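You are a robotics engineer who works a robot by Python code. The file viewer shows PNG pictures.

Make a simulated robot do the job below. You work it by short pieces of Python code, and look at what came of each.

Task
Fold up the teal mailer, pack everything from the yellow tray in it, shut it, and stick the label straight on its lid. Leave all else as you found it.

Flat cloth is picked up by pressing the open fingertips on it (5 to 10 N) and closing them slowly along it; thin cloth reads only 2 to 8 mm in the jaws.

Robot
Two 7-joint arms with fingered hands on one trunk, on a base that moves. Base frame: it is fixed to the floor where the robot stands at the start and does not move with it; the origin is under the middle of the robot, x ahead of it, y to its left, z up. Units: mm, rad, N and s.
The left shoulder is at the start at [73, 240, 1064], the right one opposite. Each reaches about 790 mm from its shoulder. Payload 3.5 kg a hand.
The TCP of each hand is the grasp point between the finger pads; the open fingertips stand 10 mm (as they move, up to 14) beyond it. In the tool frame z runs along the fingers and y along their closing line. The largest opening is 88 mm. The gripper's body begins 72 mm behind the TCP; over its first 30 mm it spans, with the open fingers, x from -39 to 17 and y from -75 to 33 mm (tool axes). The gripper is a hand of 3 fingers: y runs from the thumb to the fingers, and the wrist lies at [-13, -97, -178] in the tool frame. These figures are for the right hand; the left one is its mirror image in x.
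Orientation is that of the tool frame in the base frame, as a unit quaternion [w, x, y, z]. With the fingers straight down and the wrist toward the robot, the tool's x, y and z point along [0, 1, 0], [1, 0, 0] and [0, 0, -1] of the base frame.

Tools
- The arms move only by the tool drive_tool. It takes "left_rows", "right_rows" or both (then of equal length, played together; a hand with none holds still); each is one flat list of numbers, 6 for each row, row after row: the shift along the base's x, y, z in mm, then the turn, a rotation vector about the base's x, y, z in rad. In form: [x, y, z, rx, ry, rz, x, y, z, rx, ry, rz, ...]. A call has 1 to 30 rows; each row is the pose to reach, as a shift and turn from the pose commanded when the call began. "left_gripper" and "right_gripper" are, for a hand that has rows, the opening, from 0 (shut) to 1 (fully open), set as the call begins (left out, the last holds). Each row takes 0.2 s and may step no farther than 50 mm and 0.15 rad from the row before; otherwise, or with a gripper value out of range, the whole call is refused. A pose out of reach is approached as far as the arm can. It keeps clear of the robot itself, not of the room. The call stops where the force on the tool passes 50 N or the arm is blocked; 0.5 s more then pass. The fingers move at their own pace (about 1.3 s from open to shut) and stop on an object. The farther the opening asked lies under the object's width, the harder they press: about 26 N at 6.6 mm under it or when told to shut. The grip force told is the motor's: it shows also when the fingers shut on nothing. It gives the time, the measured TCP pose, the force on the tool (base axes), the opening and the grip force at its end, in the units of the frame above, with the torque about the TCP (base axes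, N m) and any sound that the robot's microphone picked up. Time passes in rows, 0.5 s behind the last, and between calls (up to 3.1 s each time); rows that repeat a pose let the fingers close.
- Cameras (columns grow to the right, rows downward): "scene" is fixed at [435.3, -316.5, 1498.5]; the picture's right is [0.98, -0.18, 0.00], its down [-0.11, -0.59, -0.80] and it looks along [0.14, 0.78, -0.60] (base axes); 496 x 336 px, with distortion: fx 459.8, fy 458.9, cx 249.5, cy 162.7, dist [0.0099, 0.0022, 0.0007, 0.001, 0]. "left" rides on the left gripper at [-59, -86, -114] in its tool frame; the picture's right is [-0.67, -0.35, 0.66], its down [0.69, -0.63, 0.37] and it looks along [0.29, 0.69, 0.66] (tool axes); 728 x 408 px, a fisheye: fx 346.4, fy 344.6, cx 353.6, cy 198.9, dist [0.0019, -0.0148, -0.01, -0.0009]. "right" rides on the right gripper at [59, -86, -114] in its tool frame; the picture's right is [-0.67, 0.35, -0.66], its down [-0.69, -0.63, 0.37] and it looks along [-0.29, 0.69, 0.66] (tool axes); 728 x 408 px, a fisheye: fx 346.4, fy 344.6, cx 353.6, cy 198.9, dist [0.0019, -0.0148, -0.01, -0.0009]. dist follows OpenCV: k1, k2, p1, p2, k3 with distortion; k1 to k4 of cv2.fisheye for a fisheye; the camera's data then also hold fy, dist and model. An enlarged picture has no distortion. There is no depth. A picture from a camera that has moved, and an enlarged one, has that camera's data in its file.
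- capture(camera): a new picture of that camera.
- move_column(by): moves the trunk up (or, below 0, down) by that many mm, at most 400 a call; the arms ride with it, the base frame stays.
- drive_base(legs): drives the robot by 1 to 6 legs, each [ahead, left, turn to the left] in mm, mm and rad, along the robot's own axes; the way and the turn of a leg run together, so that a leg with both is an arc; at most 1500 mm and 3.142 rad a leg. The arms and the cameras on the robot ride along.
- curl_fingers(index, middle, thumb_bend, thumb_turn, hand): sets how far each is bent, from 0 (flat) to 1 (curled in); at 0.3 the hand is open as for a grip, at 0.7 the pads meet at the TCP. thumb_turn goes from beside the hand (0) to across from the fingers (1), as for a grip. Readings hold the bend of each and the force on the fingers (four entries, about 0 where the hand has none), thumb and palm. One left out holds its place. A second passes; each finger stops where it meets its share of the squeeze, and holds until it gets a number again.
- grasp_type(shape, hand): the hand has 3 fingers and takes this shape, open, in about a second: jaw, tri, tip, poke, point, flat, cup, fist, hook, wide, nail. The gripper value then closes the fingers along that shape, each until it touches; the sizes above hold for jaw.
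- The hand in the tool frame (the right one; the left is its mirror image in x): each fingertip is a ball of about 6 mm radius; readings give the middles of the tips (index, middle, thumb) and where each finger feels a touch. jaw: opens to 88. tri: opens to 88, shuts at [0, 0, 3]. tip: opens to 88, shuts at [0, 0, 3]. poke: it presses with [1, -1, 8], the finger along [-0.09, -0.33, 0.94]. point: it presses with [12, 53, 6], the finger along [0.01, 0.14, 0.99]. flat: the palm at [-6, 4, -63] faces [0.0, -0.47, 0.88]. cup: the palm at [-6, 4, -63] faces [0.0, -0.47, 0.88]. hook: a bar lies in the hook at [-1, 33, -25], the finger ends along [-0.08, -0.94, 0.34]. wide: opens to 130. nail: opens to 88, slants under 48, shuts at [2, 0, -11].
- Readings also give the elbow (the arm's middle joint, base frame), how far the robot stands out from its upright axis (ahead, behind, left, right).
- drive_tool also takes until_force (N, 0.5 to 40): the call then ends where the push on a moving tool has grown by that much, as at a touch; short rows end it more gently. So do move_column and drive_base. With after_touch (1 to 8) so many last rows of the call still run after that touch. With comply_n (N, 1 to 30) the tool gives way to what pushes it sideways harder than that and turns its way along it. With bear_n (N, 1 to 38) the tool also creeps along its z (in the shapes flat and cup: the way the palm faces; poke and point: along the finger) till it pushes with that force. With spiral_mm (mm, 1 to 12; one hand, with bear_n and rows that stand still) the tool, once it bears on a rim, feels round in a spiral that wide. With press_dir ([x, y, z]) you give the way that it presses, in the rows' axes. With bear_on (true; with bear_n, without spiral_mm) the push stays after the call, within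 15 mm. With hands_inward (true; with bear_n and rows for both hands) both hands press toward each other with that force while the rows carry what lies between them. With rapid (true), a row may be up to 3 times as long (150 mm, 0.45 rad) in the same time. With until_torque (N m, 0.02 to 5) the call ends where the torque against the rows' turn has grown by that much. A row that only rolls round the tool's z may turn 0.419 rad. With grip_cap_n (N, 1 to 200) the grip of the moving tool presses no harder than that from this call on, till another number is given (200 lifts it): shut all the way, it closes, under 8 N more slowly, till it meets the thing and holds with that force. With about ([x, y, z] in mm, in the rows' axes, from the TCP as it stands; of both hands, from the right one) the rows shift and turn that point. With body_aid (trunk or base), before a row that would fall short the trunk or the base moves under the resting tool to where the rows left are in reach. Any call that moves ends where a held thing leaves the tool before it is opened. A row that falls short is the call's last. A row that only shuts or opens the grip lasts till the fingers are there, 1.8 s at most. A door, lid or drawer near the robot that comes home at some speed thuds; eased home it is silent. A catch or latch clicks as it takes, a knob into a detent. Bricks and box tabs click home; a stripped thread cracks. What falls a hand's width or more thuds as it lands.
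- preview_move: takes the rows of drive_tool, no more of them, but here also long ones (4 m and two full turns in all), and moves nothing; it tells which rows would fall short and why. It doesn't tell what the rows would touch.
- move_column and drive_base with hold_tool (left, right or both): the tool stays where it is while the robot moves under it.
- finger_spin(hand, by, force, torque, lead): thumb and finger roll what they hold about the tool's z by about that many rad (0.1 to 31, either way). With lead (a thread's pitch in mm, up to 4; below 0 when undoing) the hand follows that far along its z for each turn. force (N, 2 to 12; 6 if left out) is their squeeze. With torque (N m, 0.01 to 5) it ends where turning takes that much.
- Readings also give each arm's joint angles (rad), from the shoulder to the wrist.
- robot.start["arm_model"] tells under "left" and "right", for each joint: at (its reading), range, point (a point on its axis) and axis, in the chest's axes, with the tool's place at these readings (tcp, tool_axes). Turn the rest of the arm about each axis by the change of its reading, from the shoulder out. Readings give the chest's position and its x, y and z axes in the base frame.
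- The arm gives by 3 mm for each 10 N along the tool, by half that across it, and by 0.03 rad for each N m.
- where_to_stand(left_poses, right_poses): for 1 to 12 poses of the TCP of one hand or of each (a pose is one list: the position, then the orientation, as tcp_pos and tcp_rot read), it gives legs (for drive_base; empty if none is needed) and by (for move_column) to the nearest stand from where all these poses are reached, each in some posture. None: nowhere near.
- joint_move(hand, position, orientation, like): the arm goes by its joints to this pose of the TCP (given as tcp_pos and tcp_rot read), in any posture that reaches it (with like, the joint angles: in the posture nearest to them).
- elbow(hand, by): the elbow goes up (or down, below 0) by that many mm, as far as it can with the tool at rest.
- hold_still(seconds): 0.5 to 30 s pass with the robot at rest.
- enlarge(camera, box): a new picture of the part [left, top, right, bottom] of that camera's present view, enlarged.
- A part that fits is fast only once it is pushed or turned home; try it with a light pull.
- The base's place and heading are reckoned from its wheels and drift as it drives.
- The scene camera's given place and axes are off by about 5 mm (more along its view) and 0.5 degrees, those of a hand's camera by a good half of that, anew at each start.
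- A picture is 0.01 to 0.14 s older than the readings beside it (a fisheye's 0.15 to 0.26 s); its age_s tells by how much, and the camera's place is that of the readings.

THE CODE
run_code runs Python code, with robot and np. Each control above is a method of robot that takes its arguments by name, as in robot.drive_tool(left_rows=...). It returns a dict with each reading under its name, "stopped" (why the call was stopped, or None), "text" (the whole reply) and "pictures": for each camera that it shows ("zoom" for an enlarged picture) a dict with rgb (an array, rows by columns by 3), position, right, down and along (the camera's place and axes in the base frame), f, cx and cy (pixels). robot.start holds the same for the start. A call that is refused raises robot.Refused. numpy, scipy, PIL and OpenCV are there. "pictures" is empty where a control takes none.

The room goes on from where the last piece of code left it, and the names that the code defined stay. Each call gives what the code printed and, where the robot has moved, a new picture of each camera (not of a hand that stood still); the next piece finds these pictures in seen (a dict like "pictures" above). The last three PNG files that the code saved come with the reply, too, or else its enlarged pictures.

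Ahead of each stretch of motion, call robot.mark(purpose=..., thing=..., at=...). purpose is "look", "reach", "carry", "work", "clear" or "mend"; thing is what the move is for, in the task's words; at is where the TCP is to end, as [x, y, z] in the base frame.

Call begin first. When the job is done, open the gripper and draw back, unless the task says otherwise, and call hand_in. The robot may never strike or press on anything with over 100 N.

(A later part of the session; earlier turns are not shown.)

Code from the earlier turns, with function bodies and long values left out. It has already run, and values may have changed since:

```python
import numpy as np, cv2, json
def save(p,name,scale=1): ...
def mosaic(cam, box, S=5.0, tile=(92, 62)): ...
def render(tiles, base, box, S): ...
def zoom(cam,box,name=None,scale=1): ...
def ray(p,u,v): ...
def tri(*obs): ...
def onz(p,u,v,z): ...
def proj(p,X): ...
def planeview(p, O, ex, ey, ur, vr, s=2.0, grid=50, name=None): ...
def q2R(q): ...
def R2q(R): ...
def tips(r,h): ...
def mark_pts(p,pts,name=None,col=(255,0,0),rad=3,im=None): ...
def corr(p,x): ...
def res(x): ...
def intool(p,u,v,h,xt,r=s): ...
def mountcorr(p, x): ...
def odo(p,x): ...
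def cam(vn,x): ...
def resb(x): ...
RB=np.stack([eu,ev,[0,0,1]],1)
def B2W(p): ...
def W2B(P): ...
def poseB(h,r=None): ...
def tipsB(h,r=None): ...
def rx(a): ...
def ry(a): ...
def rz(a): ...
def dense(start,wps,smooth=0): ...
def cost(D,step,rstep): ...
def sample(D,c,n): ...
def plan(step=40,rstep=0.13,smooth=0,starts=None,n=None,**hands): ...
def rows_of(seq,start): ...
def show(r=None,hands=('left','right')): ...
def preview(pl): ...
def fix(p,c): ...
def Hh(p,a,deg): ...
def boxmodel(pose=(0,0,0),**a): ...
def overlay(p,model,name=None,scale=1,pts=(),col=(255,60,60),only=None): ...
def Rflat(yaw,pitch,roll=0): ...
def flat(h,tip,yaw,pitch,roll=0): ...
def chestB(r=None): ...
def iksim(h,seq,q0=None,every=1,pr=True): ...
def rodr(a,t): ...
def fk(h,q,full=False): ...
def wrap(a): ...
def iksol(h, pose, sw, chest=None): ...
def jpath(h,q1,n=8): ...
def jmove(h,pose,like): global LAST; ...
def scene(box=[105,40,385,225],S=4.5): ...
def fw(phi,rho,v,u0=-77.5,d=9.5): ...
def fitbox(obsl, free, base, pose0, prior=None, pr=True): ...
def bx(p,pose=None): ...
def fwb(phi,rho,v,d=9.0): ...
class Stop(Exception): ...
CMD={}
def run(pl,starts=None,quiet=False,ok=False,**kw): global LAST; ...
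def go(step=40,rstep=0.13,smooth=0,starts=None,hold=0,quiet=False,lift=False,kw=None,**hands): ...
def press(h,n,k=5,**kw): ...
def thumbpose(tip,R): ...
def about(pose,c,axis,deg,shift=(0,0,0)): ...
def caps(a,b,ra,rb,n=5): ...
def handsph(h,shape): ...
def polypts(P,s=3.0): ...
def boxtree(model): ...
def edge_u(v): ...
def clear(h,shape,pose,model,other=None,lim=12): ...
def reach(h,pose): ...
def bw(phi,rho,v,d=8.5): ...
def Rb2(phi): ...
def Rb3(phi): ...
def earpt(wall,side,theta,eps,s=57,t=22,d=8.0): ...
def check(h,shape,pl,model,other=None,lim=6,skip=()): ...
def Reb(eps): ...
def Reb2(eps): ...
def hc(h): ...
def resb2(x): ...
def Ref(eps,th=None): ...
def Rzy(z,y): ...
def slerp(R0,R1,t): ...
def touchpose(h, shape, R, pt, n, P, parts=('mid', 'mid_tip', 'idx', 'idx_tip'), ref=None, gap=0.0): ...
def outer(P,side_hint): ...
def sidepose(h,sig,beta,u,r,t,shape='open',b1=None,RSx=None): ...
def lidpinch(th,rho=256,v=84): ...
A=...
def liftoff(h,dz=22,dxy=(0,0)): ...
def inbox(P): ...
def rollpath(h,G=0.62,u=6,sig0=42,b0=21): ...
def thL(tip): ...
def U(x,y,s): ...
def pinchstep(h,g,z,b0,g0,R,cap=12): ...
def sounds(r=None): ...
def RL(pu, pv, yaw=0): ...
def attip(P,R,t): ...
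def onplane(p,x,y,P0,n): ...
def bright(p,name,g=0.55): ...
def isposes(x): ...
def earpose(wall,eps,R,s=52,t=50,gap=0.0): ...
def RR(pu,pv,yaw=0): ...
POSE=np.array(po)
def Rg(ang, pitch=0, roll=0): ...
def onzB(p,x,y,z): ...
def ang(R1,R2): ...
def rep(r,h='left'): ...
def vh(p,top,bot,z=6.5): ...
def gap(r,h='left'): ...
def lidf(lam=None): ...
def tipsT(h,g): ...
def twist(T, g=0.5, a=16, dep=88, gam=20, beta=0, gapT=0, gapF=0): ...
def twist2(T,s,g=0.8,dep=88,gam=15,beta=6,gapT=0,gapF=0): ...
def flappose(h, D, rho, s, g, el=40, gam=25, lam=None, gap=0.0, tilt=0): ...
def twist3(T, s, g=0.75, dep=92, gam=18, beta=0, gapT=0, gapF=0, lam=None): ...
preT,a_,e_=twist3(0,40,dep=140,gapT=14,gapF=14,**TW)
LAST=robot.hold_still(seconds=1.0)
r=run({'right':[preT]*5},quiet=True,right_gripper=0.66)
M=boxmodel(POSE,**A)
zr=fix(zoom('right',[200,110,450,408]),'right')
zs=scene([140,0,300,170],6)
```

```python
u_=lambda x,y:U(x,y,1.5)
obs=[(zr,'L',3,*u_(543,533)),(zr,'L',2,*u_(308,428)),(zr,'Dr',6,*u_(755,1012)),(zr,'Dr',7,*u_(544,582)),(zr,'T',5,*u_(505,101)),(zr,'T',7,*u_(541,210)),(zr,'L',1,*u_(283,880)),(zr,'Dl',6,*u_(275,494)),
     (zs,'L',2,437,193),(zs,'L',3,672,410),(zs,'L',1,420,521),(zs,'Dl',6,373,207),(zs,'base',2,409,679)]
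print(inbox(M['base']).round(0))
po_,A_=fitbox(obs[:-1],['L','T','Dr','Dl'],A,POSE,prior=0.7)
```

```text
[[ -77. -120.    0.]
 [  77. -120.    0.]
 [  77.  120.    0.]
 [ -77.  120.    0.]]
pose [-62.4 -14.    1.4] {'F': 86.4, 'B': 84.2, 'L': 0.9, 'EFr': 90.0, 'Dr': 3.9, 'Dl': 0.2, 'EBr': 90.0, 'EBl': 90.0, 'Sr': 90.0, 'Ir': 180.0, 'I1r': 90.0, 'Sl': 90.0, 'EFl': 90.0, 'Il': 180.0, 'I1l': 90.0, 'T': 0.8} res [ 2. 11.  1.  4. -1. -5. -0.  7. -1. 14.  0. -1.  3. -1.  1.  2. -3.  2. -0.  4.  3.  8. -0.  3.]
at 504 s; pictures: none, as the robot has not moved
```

```python
POSE=np.array(po_);A=dict(A_);M=boxmodel(POSE,**A)
TW=dict(g=0.68,gam=25,beta=-2)
def tw(T,s,**k):
    po=twist3(T,s,**{**TW,**k})[0];return (po[0]+[0,0,1.5],po[1])
way=[tw(0,42,dep=104,gapT=12,gapF=12),tw(0,45,gapT=4,gapF=4,dep=93),tw(0,47)]+[tw(T,47+8*min(T,60)/60) for T in (10,20,30,40,50,60,70,80,90,98)]
st={'right':CMD['right']}
pl=plan(step=14,rstep=0.12,starts=st,right=way)['right'];print(len(pl))
robot.mark(purpose='work',thing='tuck flap of the teal mailer',at=B2W(way[-1][0]).tolist())
r=run({'right':pl},starts=st,quiet=True);rep(r,'right');rep(r)
print(np.array(r['right_ft_torque'])@RB)
zr=fix(zoom('right',[150,60,480,408]),'right');overlay({**zr,'rgb':255*(zr['rgb']/255.)**0.55},boxmodel(POSE,**{**A,'T':98}),'r1.png',1.5)
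```

```text
16
t 507.5 stop None tcp [  1.6 -89.6 210. ] w 59.0 gf 0.1 ff [3.4, 0.0, 0.1, 0.0, 3.5, 0.1] F [-1.9 -0.5  4.5]
    tips [[5.8, 36.5, 4.1], [-8.7, 35.3, 3.2], [-5.0, -34.2, 2.0]] B z [231.3 239.8 188. ] ['right_touch: [[7.5, 33.1, 5.0], -, [-10.6, -35.7, 9.0]]']
t 507.5 stop None tcp [-88.3  29.8  13.4] w 60.6 gf 19.9 ff [11.4, 7.7, 0.0, 0.0, 19.9, 0.0] F [ 1.5  0.9 13.4]
    tips [[-4.4, 39.9, 2.5], [9.3, 40.3, 3.1], [0.1, -36.8, 1.5]] B z [11.1 10.4 11.8] ['left_touch: [[-4.6, 36.6, 3.5], [9.5, 36.7, 3.5], [0.2, -33.3, 1.6]]']
[ 0.0438  0.1438 -0.02  ]
at 508 s; pictures: scene, right, r1.png
```

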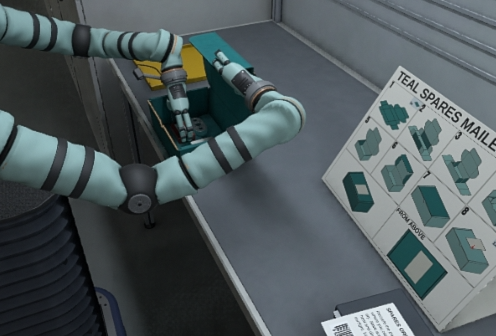

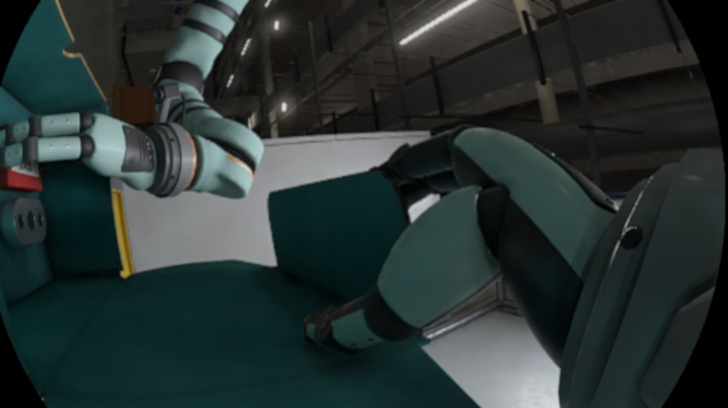

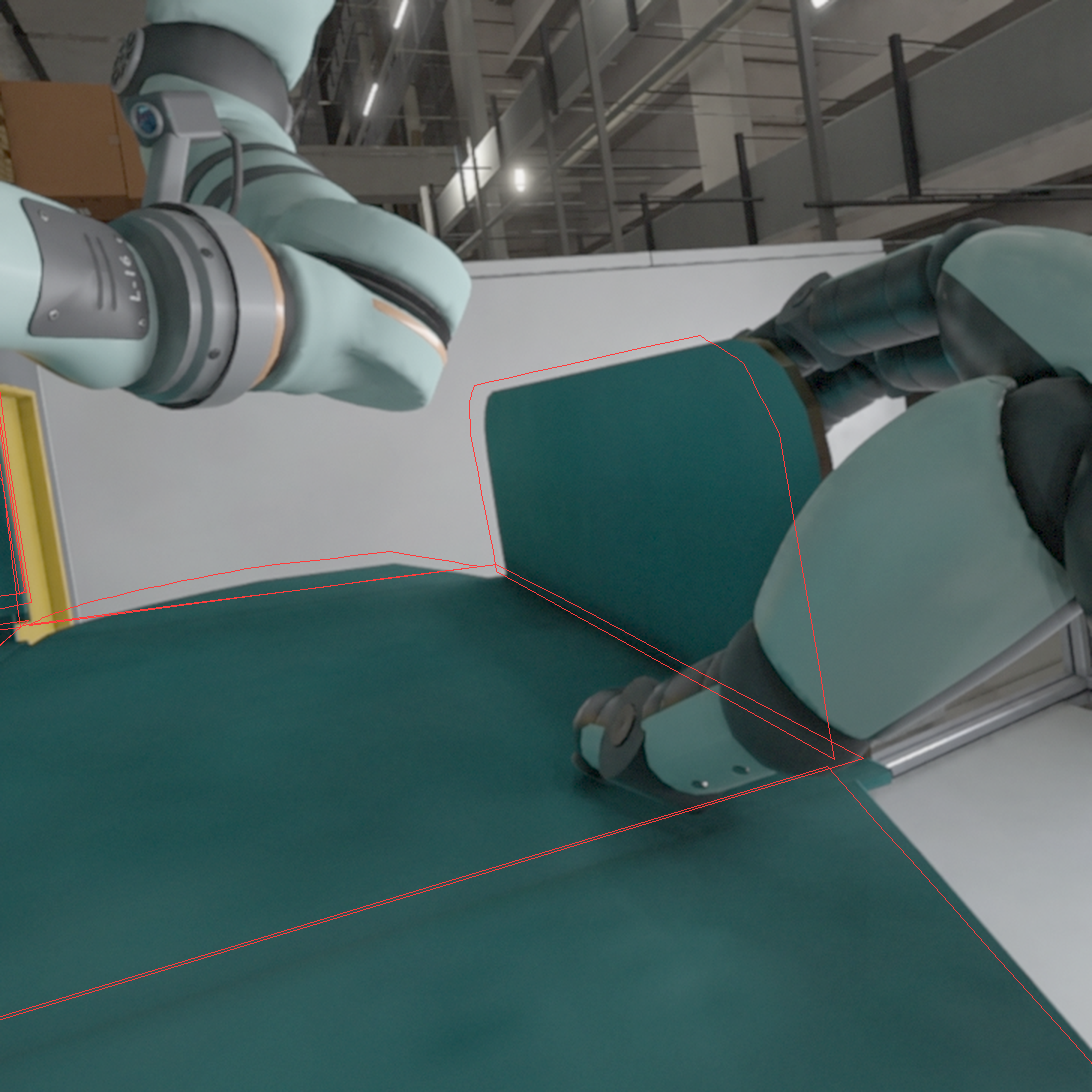

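```python
sc=fix(robot.capture(camera='scene')['pictures']['scene'],'scene')
b0_,b1_=onzB(sc,322,179,-3),onzB(sc,440,330,-3);eb=(b1_-b0_)/np.linalg.norm(b1_-b0_)
o_,d_=ray(sc,400,66);o_=W2B(o_);d_=d_@RB;top=o_+d_*((b0_-o_)@eb)/(d_@eb);print(b0_,b1_,top)
BOARD=np.array([b0_,top,top+eb*300,b0_+eb*300])
def MB(**a): m=boxmodel(POSE,**{**A,**a});m['board']=BOARD;return m
G=0.9
def sweep(h,Dmax=100,send=46,gap0=4):
    out=[]
    for D in list(range(0,Dmax,10))+[Dmax]:
        f=np.clip((D-25)/65,0,1)
        out.append((D,flappose(h,D,70+20*f,57+(send-57)*np.clip((D-20)/50,0,1),G,el=45,gam=10+15*np.clip(D/70,0,1),gap=gap0 if D==0 else 0)))
    return out
un=[tw(T,47+8*min(T,60)/60) for T in (88,78,68,58,48)]
exit_=[tw(44,50,dep=125,gapT=6,gapF=6),flappose('right',0,152,48,G,el=62,gam=18,gap=-14),flappose('right',0,140,54,G,el=50,gam=12,gap=6),flappose('right',0,100,57,G,el=45,gam=10,gap=9)]
sw=sweep('right')
st={'right':CMD['right']}
pl=plan(step=22,rstep=0.12,smooth=1,starts={'right':un[-1]},right=exit_+[sw[0][1]])['right']
check('right',G,pl,MB(T=52),lim=6)
for D,po in sw: print(D,reach('right',po),clear('right',G,po,MB(T=52,Dr=D),other=(0.75,poseB('left')),lim=8))
iksim('right',un+pl+[x[1] for x in sw],every=4)
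```

```text
[ 145.4916 -258.8847   -3.    ] [ 119.0235 -655.5535   -3.    ] [ 289.9072 -268.521   244.6809]
right 0 555 ['th_tip-Dr 1', 'th-Dr 2']
right 1 557 ['th_tip-Dr 4', 'th-Dr 4']
right 2 562 ['th_tip-Dr 3', 'th-Dr 2']
right 3 568 ['th_tip-Dr 1', 'th-Dr 3']
right 4 573 ['th_tip-Dr 3']
0 595 ['th_tip-Dr 5', 'th-Dr 6']
10 585 ['th_tip-Dr 1', 'th-Dr 4']
20 579 ['th_tip-Dr 1', 'th-Dr 5']
30 574 ['th_tip-Dr 1', 'th-Dr 7']
40 569 ['th_tip-Dr 1', 'th-Dr 8']
50 565 ['th_tip-Dr 1']
60 563 ['th_tip-Dr 2']
70 562 ['idx_tip-T 7', 'idx-T 7', 'th_tip-Dr 2']
80 557 ['idx_tip-T 3', 'idx-T 4', 'th_tip-Dr 2']
90 553 ['idx_tip-L 3', 'idx-L 3', 'th_tip-Dr 2']
100 551 ['idx_tip-L 2', 'idx-L 2', 'th_tip-Dr 3']
0 q [ 0.99  0.25  0.27  1.12  2.58 -2.06 -1.1 ] err 0.0 0.0 elbow [-251. -271.  120.] wrist [  21. -293.  210.]
4 q [ 1.05  0.27  0.26  1.07  2.51 -1.93 -0.79] err 0.0 0.0 elbow [-241. -273.  136.] wrist [  31. -292.  229.]
8 q [ 1.08  0.36  0.29  0.95  2.53 -1.9  -0.41] err 0.0 0.0 elbow [-235. -295.  152.] wrist [  39. -336.  227.]
12 q [ 1.15  0.38  0.36  0.77  2.45 -1.82 -0.08] err 0.0 0.0 elbow [-226. -299.  173.] wrist [  52. -357.  219.]
16 q [ 1.11  0.34  0.48  0.62  2.32 -1.77 -0.07] err 0.0 0.0 elbow [-232. -293.  157.] wrist [  46. -364.  143.]
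20 q [ 1.01  0.28  0.52  0.8   2.29 -1.87  0.06] err 0.0 0.0 elbow [-249. -286.  126.] wrist [  28. -364.  134.]
24 q [ 0.99  0.24  0.46  0.98  2.28 -1.95  0.22] err 0.0 0.0 elbow [-253. -274.  117.] wrist [  23. -338.  165.]
28 q [ 0.98  0.18  0.42  1.08  2.23 -1.91  0.27] err 0.0 0.0 elbow [-256. -257.  111.] wrist [  19. -306.  179.]
at 508 s; pictures: none, as the robot has not moved
```

```python
robot.mark(purpose='clear',thing='tuck flap of the teal mailer',at=B2W(un[-1][0]).tolist())
r=run({'right':un[:2]},starts=st,quiet=True);rep(r,'right')
exit_=[tw(44,52,dep=112,gapT=7,gapF=10),flappose('right',0,158,44,G,el=66,gam=20,gap=-22),flappose('right',0,146,54,G,el=52,gam=12,gap=6),flappose('right',0,100,57,G,el=45,gam=10,gap=9)]
sw=sweep('right',Dmax=100,send=42)
r=run({'right':un[2:]},starts={'right':CMD['right']},quiet=True);rep(r,'right')
pl=plan(step=24,rstep=0.12,smooth=1,starts={'right':un[-1]},right=exit_+[sw[0][1]])['right']
check('right',G,pl,MB(T=52),lim=4)
robot.mark(purpose='reach',thing='right dust flap of the teal mailer',at=B2W(pl[-1][0]).tolist())
r=run({'right':pl},starts={'right':CMD['right']},quiet=True,right_gripper=G);rep(r,'right')
zr=fix(zoom('right',[150,60,520,408]),'right');overlay({**zr,'rgb':255*(zr['rgb']/255.)**0.55},boxmodel(POSE,**{**A,'T':52}),'r1.png',1.5)
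```

```text
t 508.5 stop None tcp [  4.5 -89.4 225.3] w 56.2 gf 0.1 ff [1.7, 0.0, 0.0, 0.0, 0.1, 0.0] F [-0.1 -0.7  1.9]
    tips [[5.1, 37.0, 3.0], [-8.7, 35.3, 3.2], [-0.6, -35.0, 2.2]] B z [249.2 255.8 198.6] ['right_touch: [[7.9, 34.0, 3.5], -, -]']
t 509.7 stop None tcp [ 17.1 -89.5 240.5] w 55.6 gf 0.0 ff [0.2, 0.0, 0.0, 0.1, 0.0, 0.1] F [-1.   0.4  0.4]
    tips [[4.6, 32.6, 3.9], [-8.7, 35.3, 3.2], [-0.6, -35.0, 2.2]] B z [266.2 272.5 209.1] []
right 0 553 ['th_tip-L 2', 'th-Dr 3']
t 512.7 stop None tcp [  76.2 -171.   173.4] w 77.3 gf 0.1 ff [0.1, 0.0, 0.0, 0.0, 0.0, 0.0] F [-0.5  0.2 -0.6]
    tips [[5.3, 44.9, 2.8], [-9.3, 45.9, 3.7], [-0.1, -47.0, 2.2]] B z [205.7 195.1 143.2] []
at 513 s; pictures: scene, right, r1.png
```

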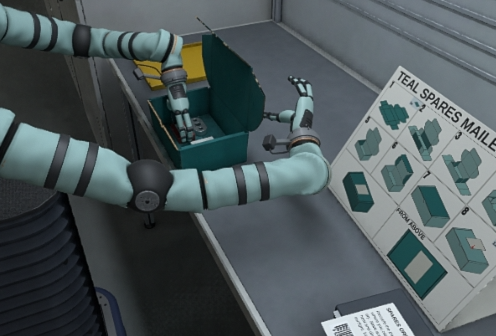

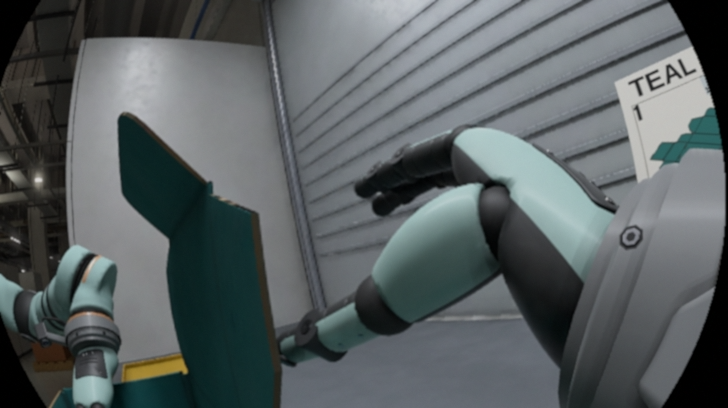

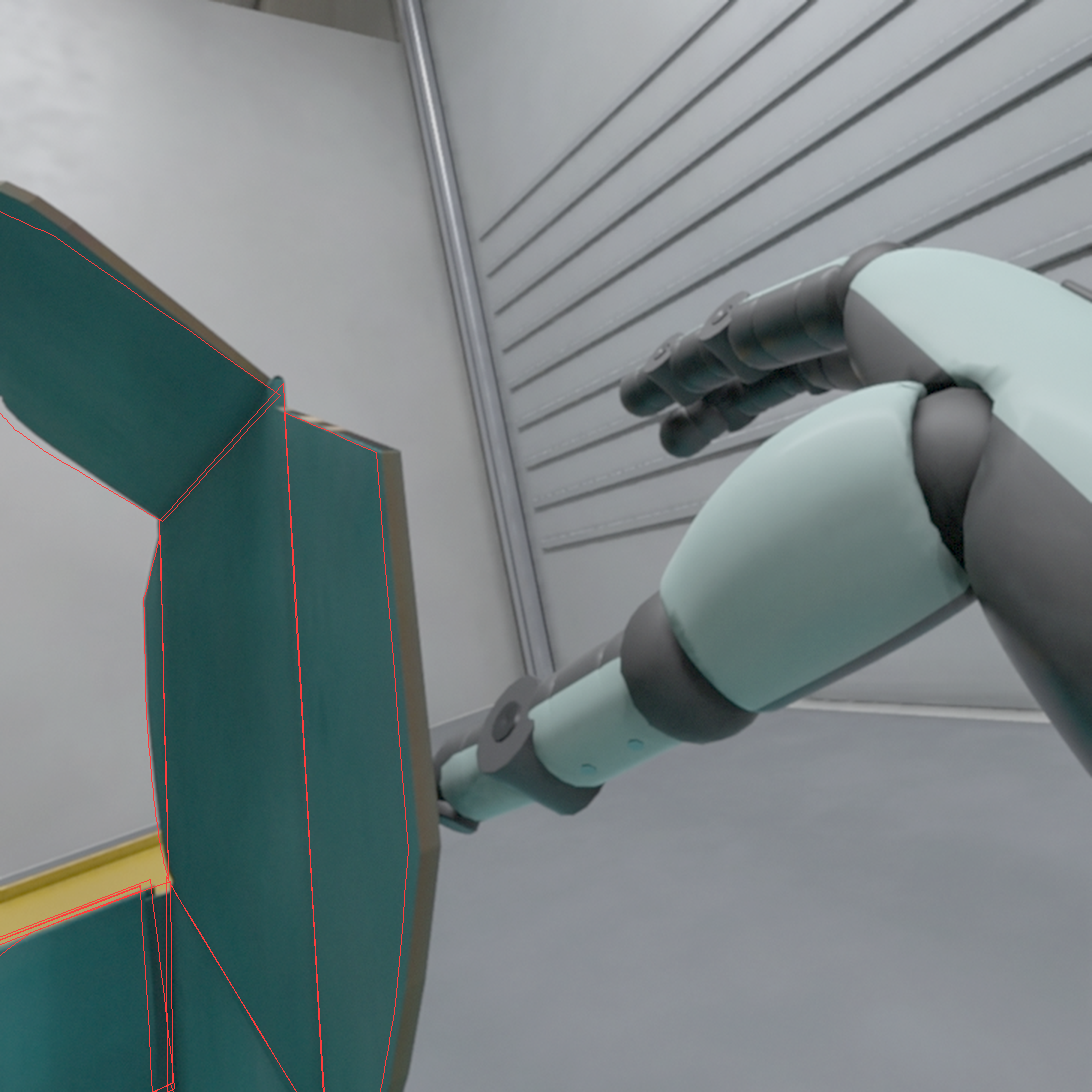

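```python
A['T']=48
def sweep(h,Dmax=100,send=46,s0=54,gap0=4):
    out=[]
    for D in list(range(0,Dmax,10))+[Dmax]:
        f=np.clip((D-25)/65,0,1)
        out.append((D,flappose(h,D,68+22*f,s0+(send-s0)*np.clip((D-20)/50,0,1),G,el=45,gam=10+15*np.clip(D/70,0,1),gap=gap0 if D==0 else 0)))
    return out
sw=sweep('right',Dmax=100,send=42,gap0=1)
robot.mark(purpose='work',thing='right dust flap of the teal mailer',at=B2W(sw[-1][1][0]).tolist())
r=run({'right':[x[1] for x in sw]},starts={'right':CMD['right']},quiet=True);rep(r,'right');rep(r)
zr=fix(zoom('right',[120,60,520,408]),'right');overlay({**zr,'rgb':255*(zr['rgb']/255.)**0.55},boxmodel(POSE,**{**A,'Dr':97}),'r1.png',1.5)
zs=scene([140,0,300,190],5.5);overlay({**zs,'rgb':255*(zs['rgb']/255.)**0.55},boxmodel(POSE,**{**A,'Dr':97}),'s1.png',1,only=['L','T','Dr','Dl','F','B','Sr'])
```

```text
t 515.4 stop None tcp [  20.7 -106.4  196.3] w 75.1 gf 0.0 ff [0.0, 0.1, 0.1, 0.0, 9.8, 0.0] F [ 5.2 -4.6  1.7]
    tips [[5.3, 44.9, 2.8], [-9.3, 45.9, 3.7], [1.9, -47.4, 1.9]] B z [225.6 214.8 169.7] ['right_touch: [-, -, [5.3, -52.9, 6.3]]']
t 515.4 stop None tcp [-90.1  29.5  13.5] w 60.3 gf 19.7 ff [10.7, 7.5, 0.0, 0.0, 20.6, 0.0] F [ 0.8  2.8 15.1]
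    tips [[-6.0, 40.0, 2.7], [9.3, 40.3, 3.1], [0.1, -36.8, 1.5]] B z [10.9 10.4 11.9] ['left_touch: [[-5.8, 37.2, 3.0], [9.5, 36.6, 3.9], [-0.3, -33.5, 2.0]]']
at 515 s; pictures: scene, right, r1.png, s1.png
```

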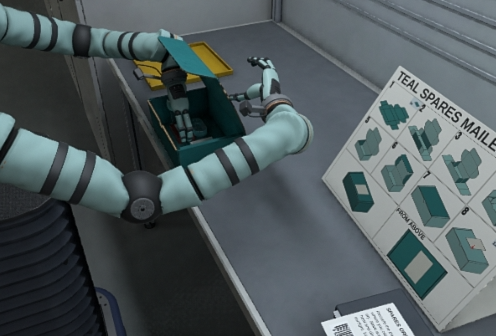

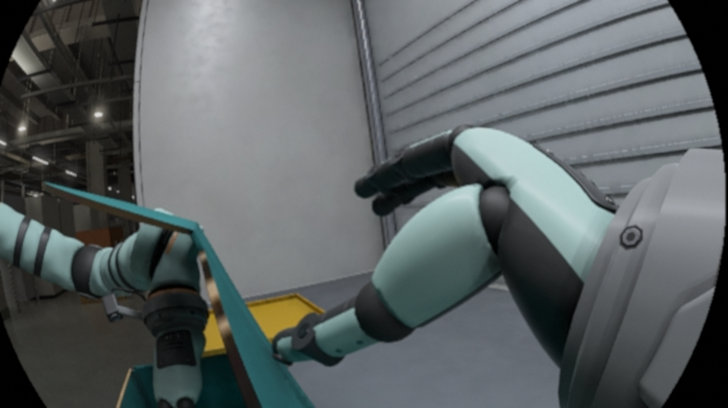

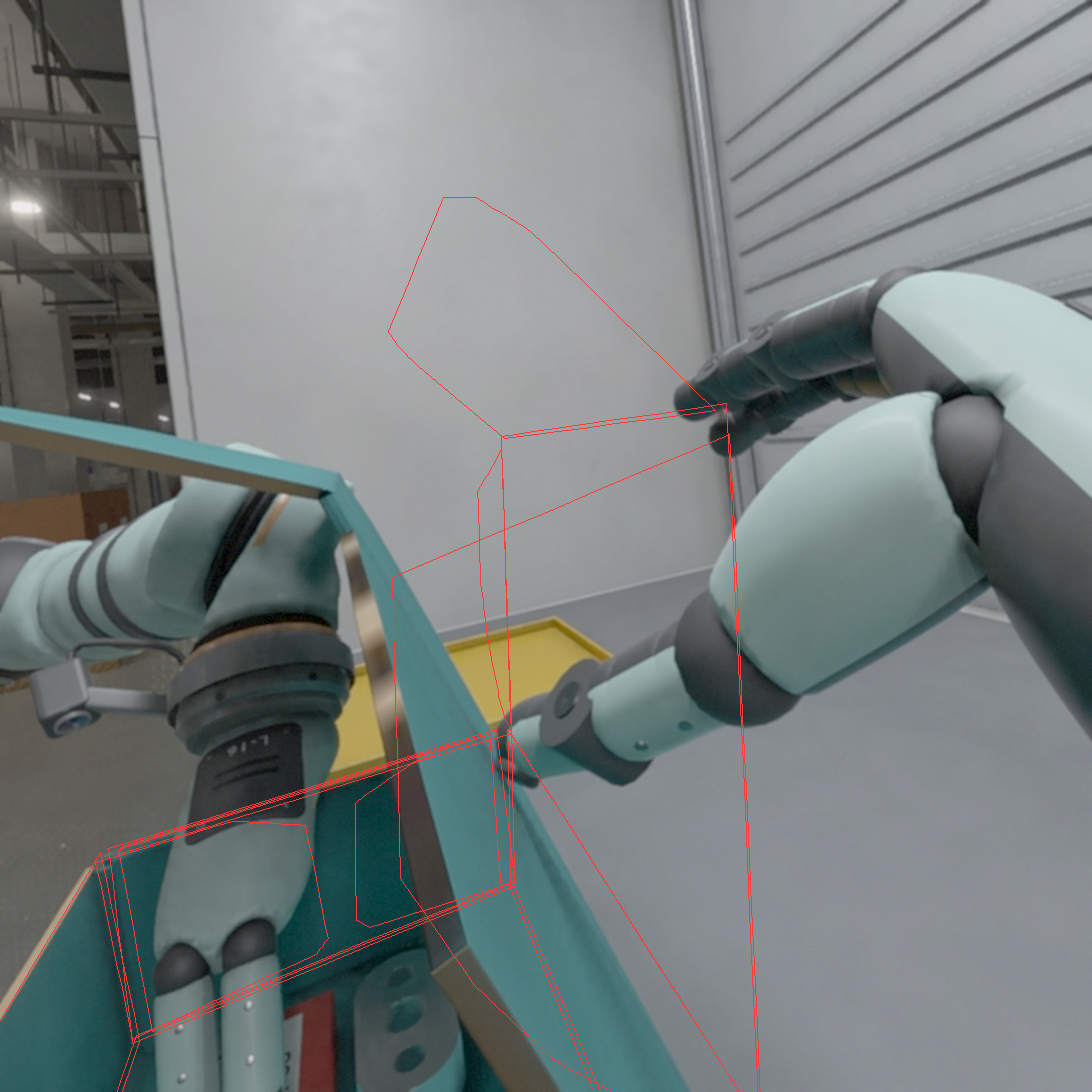

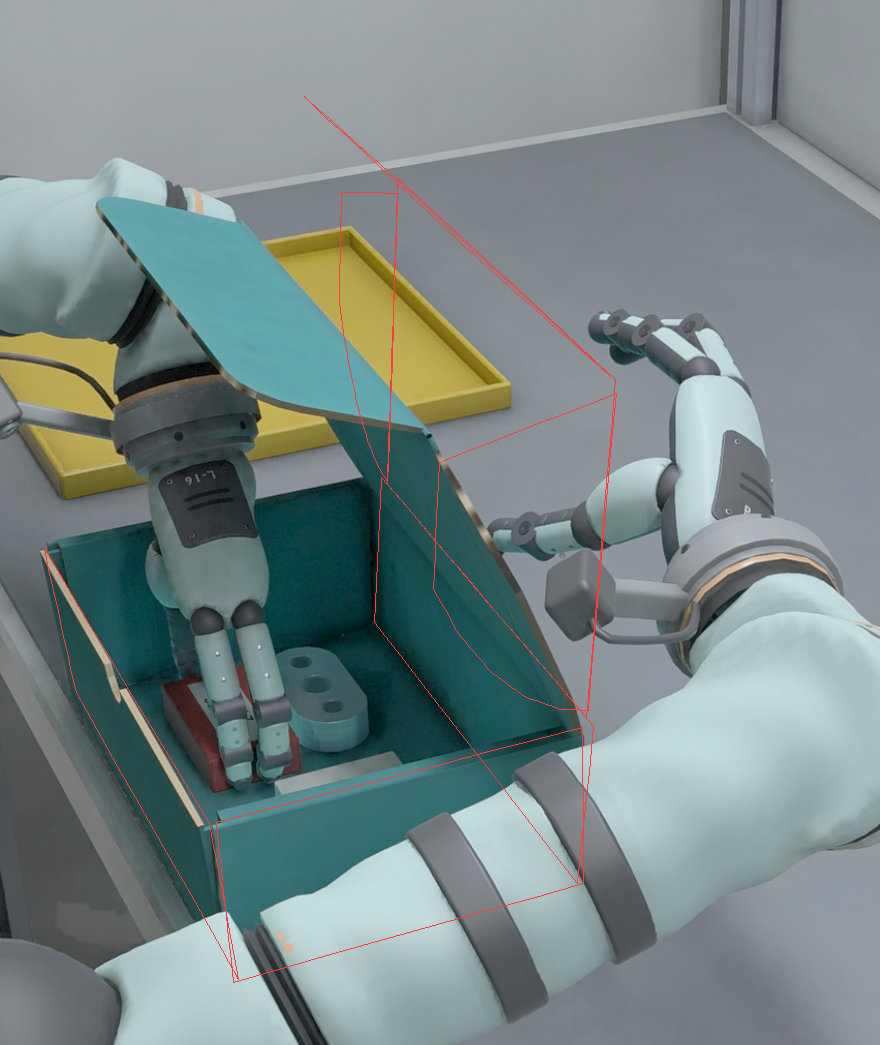

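```python
po_,A_=fitbox([(zr,'L',3,*u_(337,482)),(zr,'Dr',7,*u_(348,535)),(zr,'Dr',6,*u_(452,960)),(zs,'L',2,243,222),(zs,'L',3,428,433),(zs,'L',1,371,481),(zs,'L',0,581,727),(zs,'F',2,43,549)],['L','Dr','B'],A,POSE,prior=3)
p,R=poseB('right')
back=[(p+[12,-8,2],R),(p+[30,-25,-2],R@rx(-3)),(p+[48,-48,-10],R@rx(-7))]
robot.mark(purpose='mend',thing='lid of the teal mailer',at=B2W(back[-1][0]).tolist())
r=run({'right':plan(step=14,right=back)['right']},quiet=True);rep(r,'right');rep(r)
zr=fix(zoom('right',[120,60,520,408]),'right');overlay({**zr,'rgb':255*(zr['rgb']/255.)**0.55},boxmodel(POSE,**A),'r1.png',1.5)
zs=scene([140,0,300,190],5.5);overlay({**zs,'rgb':255*(zs['rgb']/255.)**0.55},boxmodel(POSE,**A),'s1.png',1,only=['L','T','Dr','Dl','F','B','Sr'])
```

```text
pose [-63.  -15.4   1. ] {'F': 86.4, 'B': 90.2, 'L': 20.8, 'EFr': 90.0, 'Dr': 6.2, 'Dl': 0.2, 'EBr': 90.0, 'EBl': 90.0, 'Sr': 90.0, 'Ir': 180.0, 'I1r': 90.0, 'Sl': 90.0, 'EFl': 90.0, 'Il': 180.0, 'I1l': 90.0, 'T': 48.0} res [  3.  16.   9.   4.  -4.  -6.  -2.   6.   5.  11.   3.   9. -14.  -2.   2.  -0.]
t 516.8 stop None tcp [  68.1 -152.2  186.9] w 78.6 gf 0.0 ff [0.0, 0.1, 0.0, 0.1, 0.0, 0.0] F [-0.   0.4  0.2]
    tips [[5.3, 44.9, 2.8], [-9.3, 45.9, 3.7], [-0.2, -46.9, 1.9]] B z [217.9 207.2 157.6] []
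t 516.8 stop None tcp [-90.1  29.7  13.5] w 60.3 gf 20.3 ff [11.2, 7.9, 0.0, 0.0, 19.9, 0.0] F [-0.1  0.9 14.4]
    tips [[-6.0, 40.0, 2.7], [9.3, 40.3, 3.1], [0.1, -36.8, 1.5]] B z [11.  10.5 11.9] ['left_touch: [[-6.4, 36.8, 2.7], [8.5, 36.1, 2.6], [-0.2, -32.8, 2.1]]']
at 517 s; pictures: scene, right, r1.png, s1.png
```

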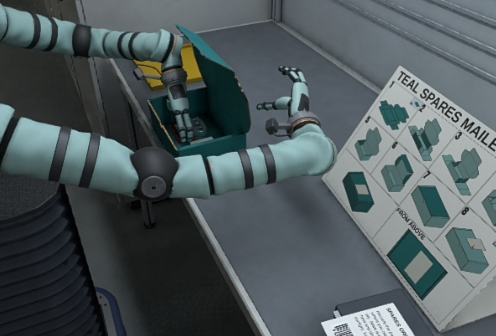

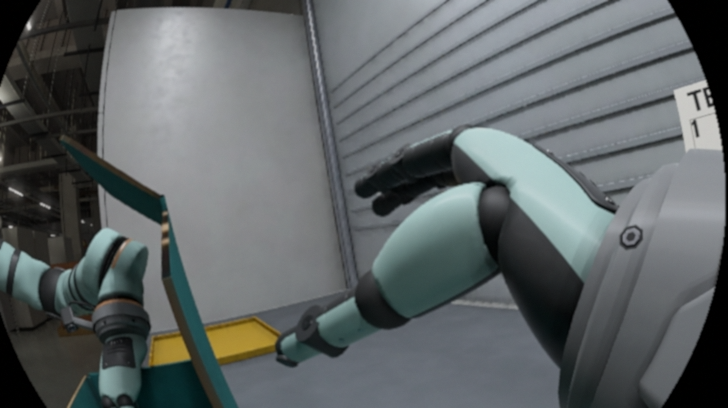

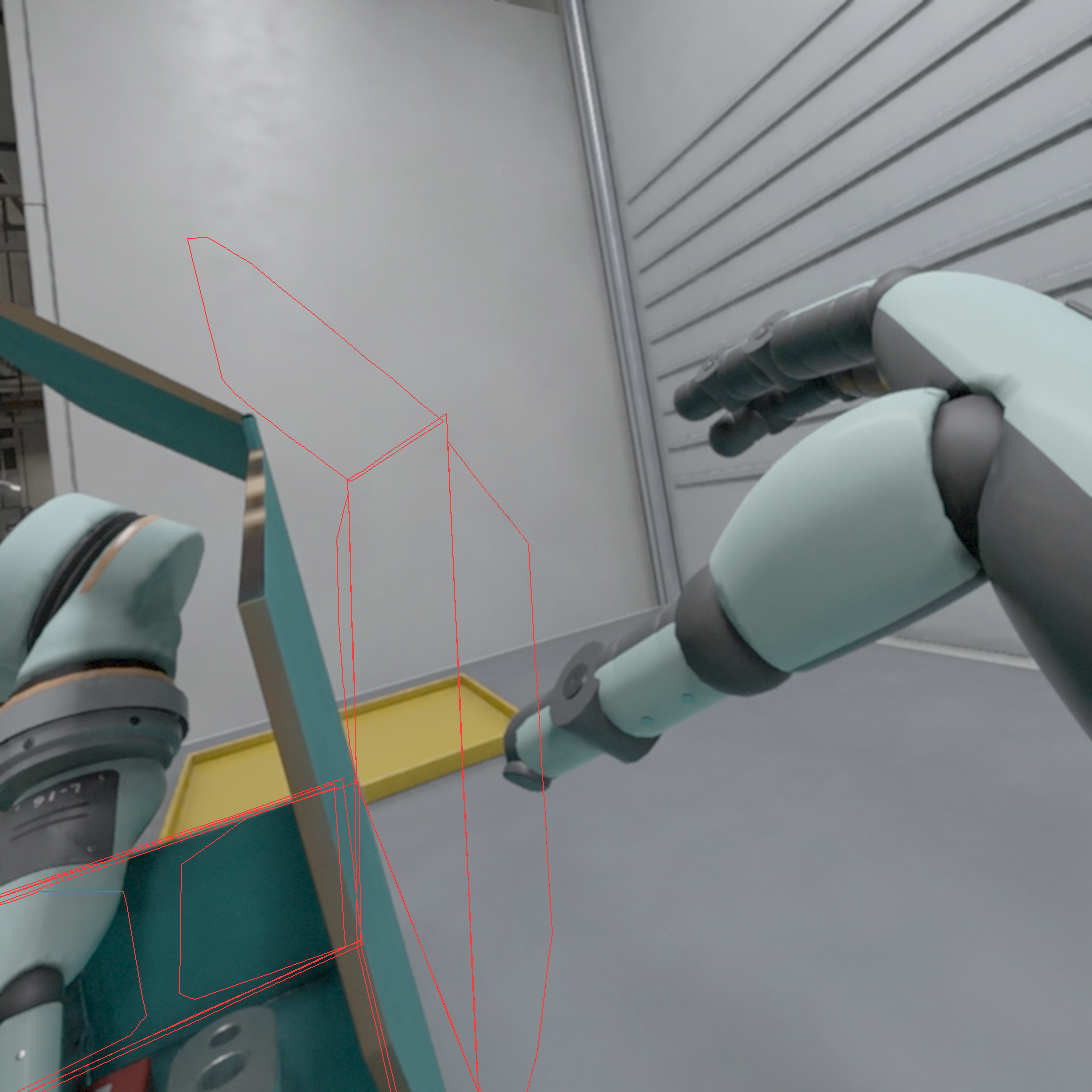

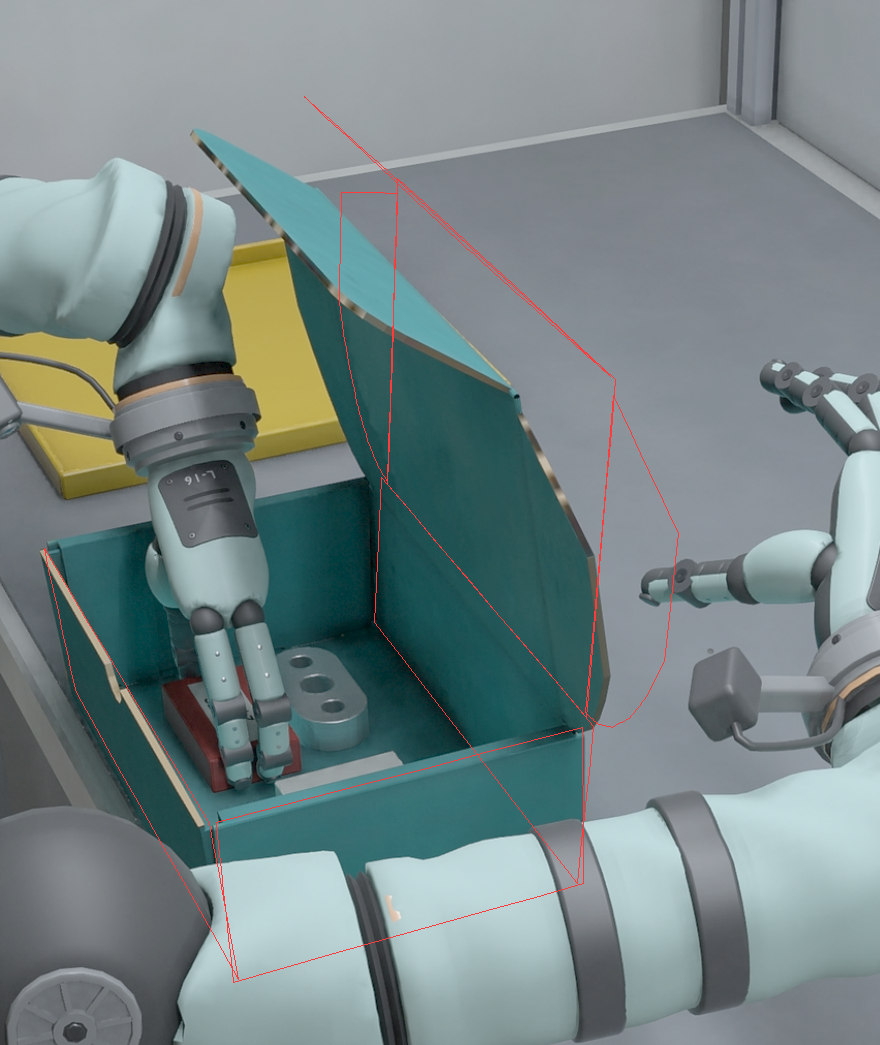

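```python
po_,A_=fitbox([(zr,'L',3,*u_(250,418)),(zr,'Dr',7,*u_(255,450)),(zr,'Dr',6,*u_(251,602)),(zs,'L',2,320,190),(zs,'L',3,517,394),(zs,'L',1,376,480),(zs,'Dr',6,590,557),(zs,'F',2,43,549),(zs,'T',4,194,131)],['L','Dr','B','T'],A,POSE,prior=3)
POSE=np.array(po_);A=dict(A_)
def ftw(h,D,lam,g=0.56,st_=56,rt=84,gam=45,gapT=0,gapF=0,back=0,beta=0):
    # thumb on the dust flap's outer face at (st_, rt); fingers on its inner face nearer the crease
    H,ew,en,ev=lidf(lam);sg=-1 if h=='right' else 1;ti,tm,tt=tipsT(h,g);d=np.radians(D)
    f=sg*np.cos(d)*ev-np.sin(d)*en;o=sg*np.sin(d)*ev+np.cos(d)*en
    th=H+rt*ew+sg*110*ev+st_*f+(8.2+gapT)*o;c=np.radians(gam)
    y0=-np.sin(c)*f+np.cos(c)*ew;z0=-np.cos(c)*f-np.sin(c)*ew;best=None
    z0=z0*np.cos(np.radians(beta))+o*np.sin(np.radians(beta))
    for a in np.radians(np.arange(5,60,0.25)):
        R=Rzy(z0,np.cos(a)*y0-np.sin(a)*o);p=th-R@tt
        er=abs(max((p+R@x-H-sg*110*ev)@o for x in (ti,tm))+7.4+gapF)
        if best is None or er<best[0]: best=(er,p,R)
    return (best[1]-back*best[2][:,2],best[2])
for h in ('right','left'):
    for D,lam in ((3,98),(3,88),(30,88),(60,88),(80,90),(96,92),(95,110),(95,125),(95,132)):
        po=ftw(h,D,lam);m=MB(**{'D'+h[0]:D,'L':lam-A['B']});H,ew,en,ev=lidf(lam);ti,tm,tt=tipsT(h,0.56)
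        oth=(0.75,poseB('left')) if h=='right' and lam<100 else (0.56,ftw('right' if h=='left' else 'left',95,max(lam,92)))
        print(h,D,lam,reach(h,po),po[0].round(0),[[round((po[0]+po[1]@x-H)@e_) for e_ in (ew,ev,en)] for x in (ti,tm)],clear(h,0.56,po,m,other=oth,lim=6))
```

```text
pose [-63.1 -12.9   0.6] {'F': 86.4, 'B': 90.7, 'L': 5.7, 'EFr': 90.0, 'Dr': 3.8, 'Dl': 0.2, 'EBr': 90.0, 'EBl': 90.0, 'Sr': 90.0, 'Ir': 180.0, 'I1r': 90.0, 'Sl': 90.0, 'EFl': 90.0, 'Il': 180.0, 'I1l': 90.0, 'T': 46.1} res [ 1. 10.  3.  9.  1.  4. -2.  2.  0.  7. -5.  8. -0. -1.  2. -3.  7.  4.]
right 3 98 553 [  -8. -159.  180.] [[122, -126, -21], [126, -122, -8]] ['mid_tip-Dr 0', 'mid-Dr 1', 'th_tip-Dr 1', 'th-Dr 1']
right 3 88 583 [  10. -159.  182.] [[122, -126, -21], [126, -122, -8]] ['mid_tip-Dr 0', 'mid-Dr 1', 'th_tip-Dr 1', 'th-Dr 1']
right 30 88 478 [  -6. -152.  182.] [[122, -115, -26], [126, -117, -13]] ['mid_tip-Dr 0', 'mid-Dr 1', 'th_tip-Dr 1', 'th-Dr 1']
right 60 88 370 [ -18. -138.  183.] [[122, -101, -25], [126, -110, -15]] ['mid_tip-Dr -0', 'mid-Dr 1', 'th_tip-Dr 2', 'th-Dr 1']
right 80 90 321 [ -25. -125.  182.] [[122, -93, -20], [126, -105, -14]] ['mid_tip-Dr -1', 'mid-Dr 0', 'th_tip-Dr 2', 'th-Dr 2']
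right 96 92 313 [ -28. -115.  180.] [[122, -88, -15], [126, -101, -12]] ['mid_tip-Dr -1', 'mid-T -1', 'th_tip-Dr 2', 'th-Dr 2']
right 95 110 299 [ -58. -116.  163.] [[122, -89, -15], [126, -102, -12]] ['mid_tip-Dr -1', 'mid-T -2', 'th_tip-Dr 2', 'th-Dr 2']
right 95 125 327 [ -79. -116.  142.] [[122, -89, -15], [126, -102, -12]] ['mid_tip-Dr -1', 'mid-T -2', 'th_tip-Dr 2', 'th-Dr 2']
right 95 132 350 [ -86. -116.  130.] [[122, -89, -15], [126, -102, -12]] ['mid_tip-Dr -1', 'mid-T -2', 'th_tip-Dr 2', 'th-Dr 2']
left 3 98 541 [-11. 135. 180.] [[122, 126, -21], [126, 122, -8]] ['mid_tip-Dl 0', 'mid-Dl 1', 'th_tip-Dl 1', 'th-Dl 1']
left 3 88 571 [  7. 135. 182.] [[122, 126, -21], [126, 122, -8]] ['mid_tip-Dl 0', 'mid-Dl 1', 'th_tip-Dl 1', 'th-Dl 1']
left 30 88 465 [ -9. 128. 182.] [[122, 115, -26], [126, 117, -13]] ['mid_tip-Dl 0', 'mid-Dl 1', 'th_tip-Dl 1', 'th-Dl 1']
left 60 88 362 [-21. 113. 183.] [[122, 101, -25], [126, 110, -15]] ['mid_tip-Dl -0', 'mid-Dl 1', 'th_tip-Dl 2', 'th-Dl 1']
left 80 90 322 [-28. 100. 182.] [[122, 93, -20], [126, 105, -14]] ['mid_tip-Dl -1', 'mid-Dl 0', 'th_tip-Dl 2', 'th-Dl 2']
left 96 92 322 [-30.  90. 180.] [[122, 88, -15], [126, 101, -12]] ['mid_tip-Dl -1', 'mid-T -1', 'th_tip-Dl 2', 'th-Dl 2']
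left 95 110 309 [-61.  90. 163.] [[122, 89, -15], [126, 102, -12]] ['mid_tip-Dl -1', 'mid-T -2', 'th_tip-Dl 2', 'th-Dl 2']
left 95 125 336 [-81.  90. 142.] [[122, 89, -15], [126, 102, -12]] ['mid_tip-Dl -1', 'mid-T -2', 'th_tip-Dl 2', 'th-Dl 2']
left 95 132 359 [-88.  90. 130.] [[122, 89, -15], [126, 102, -12]] ['mid_tip-Dl -1', 'mid-T -2', 'th_tip-Dl 2', 'th-Dl 2']
at 517 s; pictures: none, as the robot has not moved
```

```python
lam0=A['B']+A['L'];FT=dict(rt=82)
pre=ftw('right',4,lam0,back=36,gapT=7,gapF=7,**FT);on=ftw('right',4,lam0,gapT=5,gapF=5,**FT)
st={'right':CMD['right']}
way=[(np.array([52,-180,205.]),slerp(st['right'][1],pre[1],0.45)),pre,on]
plA=plan(step=22,rstep=0.14,smooth=1,starts=st,right=way)['right']
check('right',0.6,plA,MB(),lim=5)
tws=[ftw('right',D,l,**FT) for D,l in ((4,lam0-1),(9,93),(16,90),(24,89),(32,89),(40,89),(48,89),(56,89),(64,89),(72,90),(80,90),(88,91),(96,92),(102,92))]
pull=[ftw('right',100,l,**FT) for l in (100,108,116,124,130)]
print(len(plA));iksim('right',plA+tws+pull,every=3)
preview({'right':plA+tws})
```

```text
right 0 605 []
right 1 612 []
right 2 617 []
right 3 622 []
right 4 626 []
right 5 625 []
right 6 620 []
right 7 614 []
right 8 606 []
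14
0 q [ 1.22  0.42  0.29  0.41  2.5  -1.96 -0.17] err 0.0 0.0 elbow [-217. -301.  196.] wrist [  62. -360.  162.]
3 q [ 1.48  0.3   1.78  0.44  1.37 -2.68 -0.15] err 19.2 0.08 elbow [-208. -312.  240.] wrist [  67. -373.  181.]
6 q [ 1.53  0.37  1.82  0.35  1.46 -2.86 -0.24] err 14.4 0.05 elbow [-208. -326.  261.] wrist [  71. -378.  214.]
9 q [ 0.36  2.57 -0.33  0.03  2.32  2.86 -3.  ] err 509.9 2.11 elbow [-324. -412.  429.] wrist [ -93. -465.  592.]
12 q [-1.15  2.57  0.85  0.84 -1.87 -2.07 -1.87] err 168.7 0.35 elbow [-317. -423.  399.] wrist [ -41. -494.  366.]
15 q [-1.15  2.57  0.84  1.   -1.9  -1.76 -1.87] err 152.2 0.31 elbow [-318. -424.  399.] wrist [ -41. -463.  332.]
18 q [-1.15  2.57  0.89  1.42 -2.02 -1.05 -2.17] err 42.8 0.08 elbow [-317. -423.  400.] wrist [ -68. -364.  269.]
21 q [-0.93  2.57  0.68  1.88 -1.17 -0.69 -3.  ] err 15.5 0.07 elbow [-331. -416.  435.] wrist [-144. -298.  251.]
24 q [-0.69  2.57  0.41  2.19 -0.09 -1.27 -3.  ] err 118.0 0.59 elbow [-354. -411.  467.] wrist [-214. -293.  246.]
27 q [-0.83  2.57  0.71  2.26  0.7  -1.79 -3.  ] err 168.3 0.76 elbow [-338. -411.  451.] wrist [-229. -233.  253.]
30 q [-1.15  2.57  0.94  2.29  0.87 -2.86 -2.93] err 212.7 0.49 elbow [-317. -422.  401.] wrist [-251. -216.  211.]
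32 q [-1.15  2.57  1.16  2.3   0.4  -2.86 -3.  ] err 296.7 0.61 elbow [-316. -418.  406.] wrist [-247. -183.  257.]
28 rows: right hand would fall short: row 3, 4, 5, 6, 7, 8, 9, 10, 11, 12, 13 (row 3: the arm is stretched; short by 5.0 mm and 0.122 rad; another posture of the arm reaches the last pose; with body_aid the robot looks for a place from which the rows are in reach)
right fingertips at the last pose, as now bent (base frame): [[561.0, 549.0, 1067.0], [566.0, 536.0, 1072.0], [506.0, 508.0, 1008.0]]
at 517 s; pictures: scene
```

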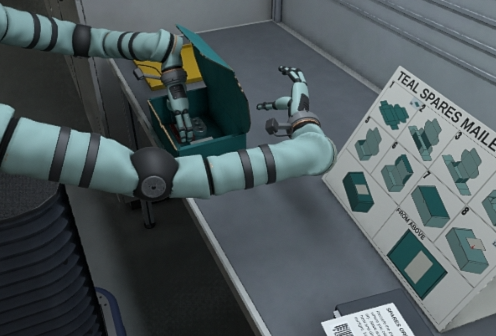

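```python
way=[flappose('right',4,92,66,0.7,el=78,gam=20,gap=22,lam=lam0),pre,on]
plA=plan(step=22,rstep=0.14,smooth=1,starts=st,right=way)['right']
check('right',0.6,plA,MB(),lim=5)
print(len(plA),[reach('right',x) for x in plA]);iksim('right',plA+tws+pull,every=3)
preview({'right':plA+tws})
```

```text
14 [596, 595, 593, 592, 590, 590, 592, 592, 591, 587, 582, 574, 569, 566]
0 q [ 1.12  0.39  0.3   0.59  2.49 -1.88 -0.15] err 0.0 0.0 elbow [-229. -301.  167.] wrist [  52. -359.  156.]
3 q [ 1.12  0.36  0.46  0.66  2.54 -2.11 -0.34] err 0.0 0.0 elbow [-231. -298.  162.] wrist [  47. -371.  166.]
6 q [ 1.16  0.38  0.49  0.67  2.68 -2.42 -0.44] err 0.0 0.0 elbow [-226. -301.  174.] wrist [  49. -381.  194.]
9 q [ 1.18  0.46  0.3   0.75  2.86 -2.67 -0.49] err 6.1 0.03 elbow [-224. -315.  189.] wrist [  51. -377.  243.]
12 q [ 1.13  0.54  0.06  0.94  2.86 -2.55 -0.74] err 4.4 0.02 elbow [-233. -335.  182.] wrist [  39. -357.  271.]
15 q [ 1.    0.47  0.15  1.12  2.56 -2.2  -0.68] err 0.0 0.0 elbow [-251. -328.  142.] wrist [  16. -349.  246.]
18 q [ 0.78  0.37  0.24  1.59  2.07 -1.79 -0.53] err 0.0 0.0 elbow [-297. -322.   82.] wrist [ -62. -336.  247.]
21 q [ 0.62  0.23  0.21  2.    1.48 -1.53 -0.28] err 0.0 0.0 elbow [-339. -292.   39.] wrist [-142. -286.  249.]
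24 q [ 0.53  0.02  0.05  2.23  0.76 -1.45 -0.03] err 0.0 0.0 elbow [-369. -228.   16.] wrist [-198. -208.  246.]
27 q [ 0.48 -0.18 -0.18  2.22  0.   -1.35  0.21] err 0.0 0.0 elbow [-395. -167.   14.] wrist [-221. -123.  238.]
30 q [ 0.11 -0.03 -0.36  2.23 -0.61 -0.5   0.38] err 0.0 0.0 elbow [-498. -219.  -17.] wrist [-266. -131.  129.]
32 q [-0.12 -0.4  -0.16  2.06 -1.06  0.35  0.18] err 0.4 0.0 elbow [-554. -117.   10.] wrist [-271. -132.   60.]
28 rows: right hand would fall short: row 10, 11, 12, 13 (row 10: joint 5 at its end (1 is at the shoulder); short by 4.0 mm and 0.07 rad; another posture of the arm reaches the last pose; with body_aid the robot looks for a place from which the rows are in reach)
right fingertips at the last pose, as now bent (base frame): [[561.0, 549.0, 1067.0], [566.0, 536.0, 1072.0], [506.0, 508.0, 1008.0]]
at 517 s; pictures: scene
```

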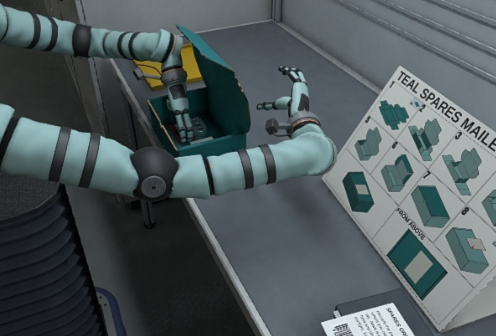

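```python
def ftp(h,D,lam,**k):
    kk=dict(rt=84,gam=42,beta=8-20*np.clip(D/90,0,1));kk.update(k);return ftw(h,D,lam,**kk)
pre=ftp('right',4,lam0,back=30,gapT=8,gapF=4,beta=14,gam=36);on=ftp('right',4,lam0,gapT=5,gapF=3,beta=10)
way=[flappose('right',4,94,66,0.7,el=80,gam=16,gap=20,lam=lam0),pre,on]
plA=plan(step=22,rstep=0.14,smooth=1,starts=st,right=way)['right']
check('right',0.58,plA,MB(),lim=5)
DL=((4,lam0-1),(9,93),(16,90),(24,89),(32,89),(40,89),(48,89),(56,89),(64,89),(72,90),(80,90),(88,91),(96,92),(102,92))
tws=[ftp('right',D,l) for D,l in DL]
for (D,l),po in list(zip(DL,tws))[::3]+[(DL[-1],tws[-1])]:
    H,ew,en,ev=lidf(l);ti,tm,tt=tipsT('right',0.56)
    print(D,[[round((po[0]+po[1]@x-H)@e_) for e_ in (ew,ev,en)] for x in (ti,tm,tt)],clear('right',0.56,po,MB(Dr=D,L=l-A['B']),other=(0.75,poseB('left')),lim=4))
preview({'right':plA+tws})
```

```text
right 12 530 ['th_tip-Dr 4']
right 13 536 ['mid_tip-Dr 4', 'th-Dr 3']
4 [[122, -125, -21], [127, -123, -8], [84, -166, 4]] ['mid_tip-Dr 1', 'mid-Dr 2', 'th_tip-Dr 1', 'th-Dr -1']
24 [[123, -118, -26], [128, -120, -12], [84, -164, -15]] ['mid_tip-Dr 0', 'mid-Dr 1', 'th_tip-Dr 1', 'th-Dr 0']
48 [[125, -109, -28], [129, -115, -16], [84, -154, -36]] ['mid_tip-Dr -0', 'mid-Dr 1', 'th_tip-Dr 1', 'th-Dr 1']
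72 [[127, -98, -27], [130, -108, -18], [84, -135, -51]] ['mid_tip-Dr -1', 'mid-Dr 0', 'th_tip-Dr 2', 'th-Dr 3']
96 [[128, -88, -21], [130, -101, -16], [84, -112, -57]] ['mid_tip-Dr -1', 'mid-Dr -0', 'th_tip-Dr 2', 'th-Dr 4']
102 [[128, -86, -19], [130, -99, -15], [84, -106, -56]] ['mid_tip-Dr -1', 'mid-Dr -1', 'th_tip-Dr 3']
28 rows: every row is in reach
right fingertips at the last pose, as now bent (base frame): [[553.0, 548.0, 1076.0], [559.0, 536.0, 1079.0], [507.0, 508.0, 1008.0]]
at 517 s; pictures: scene
```

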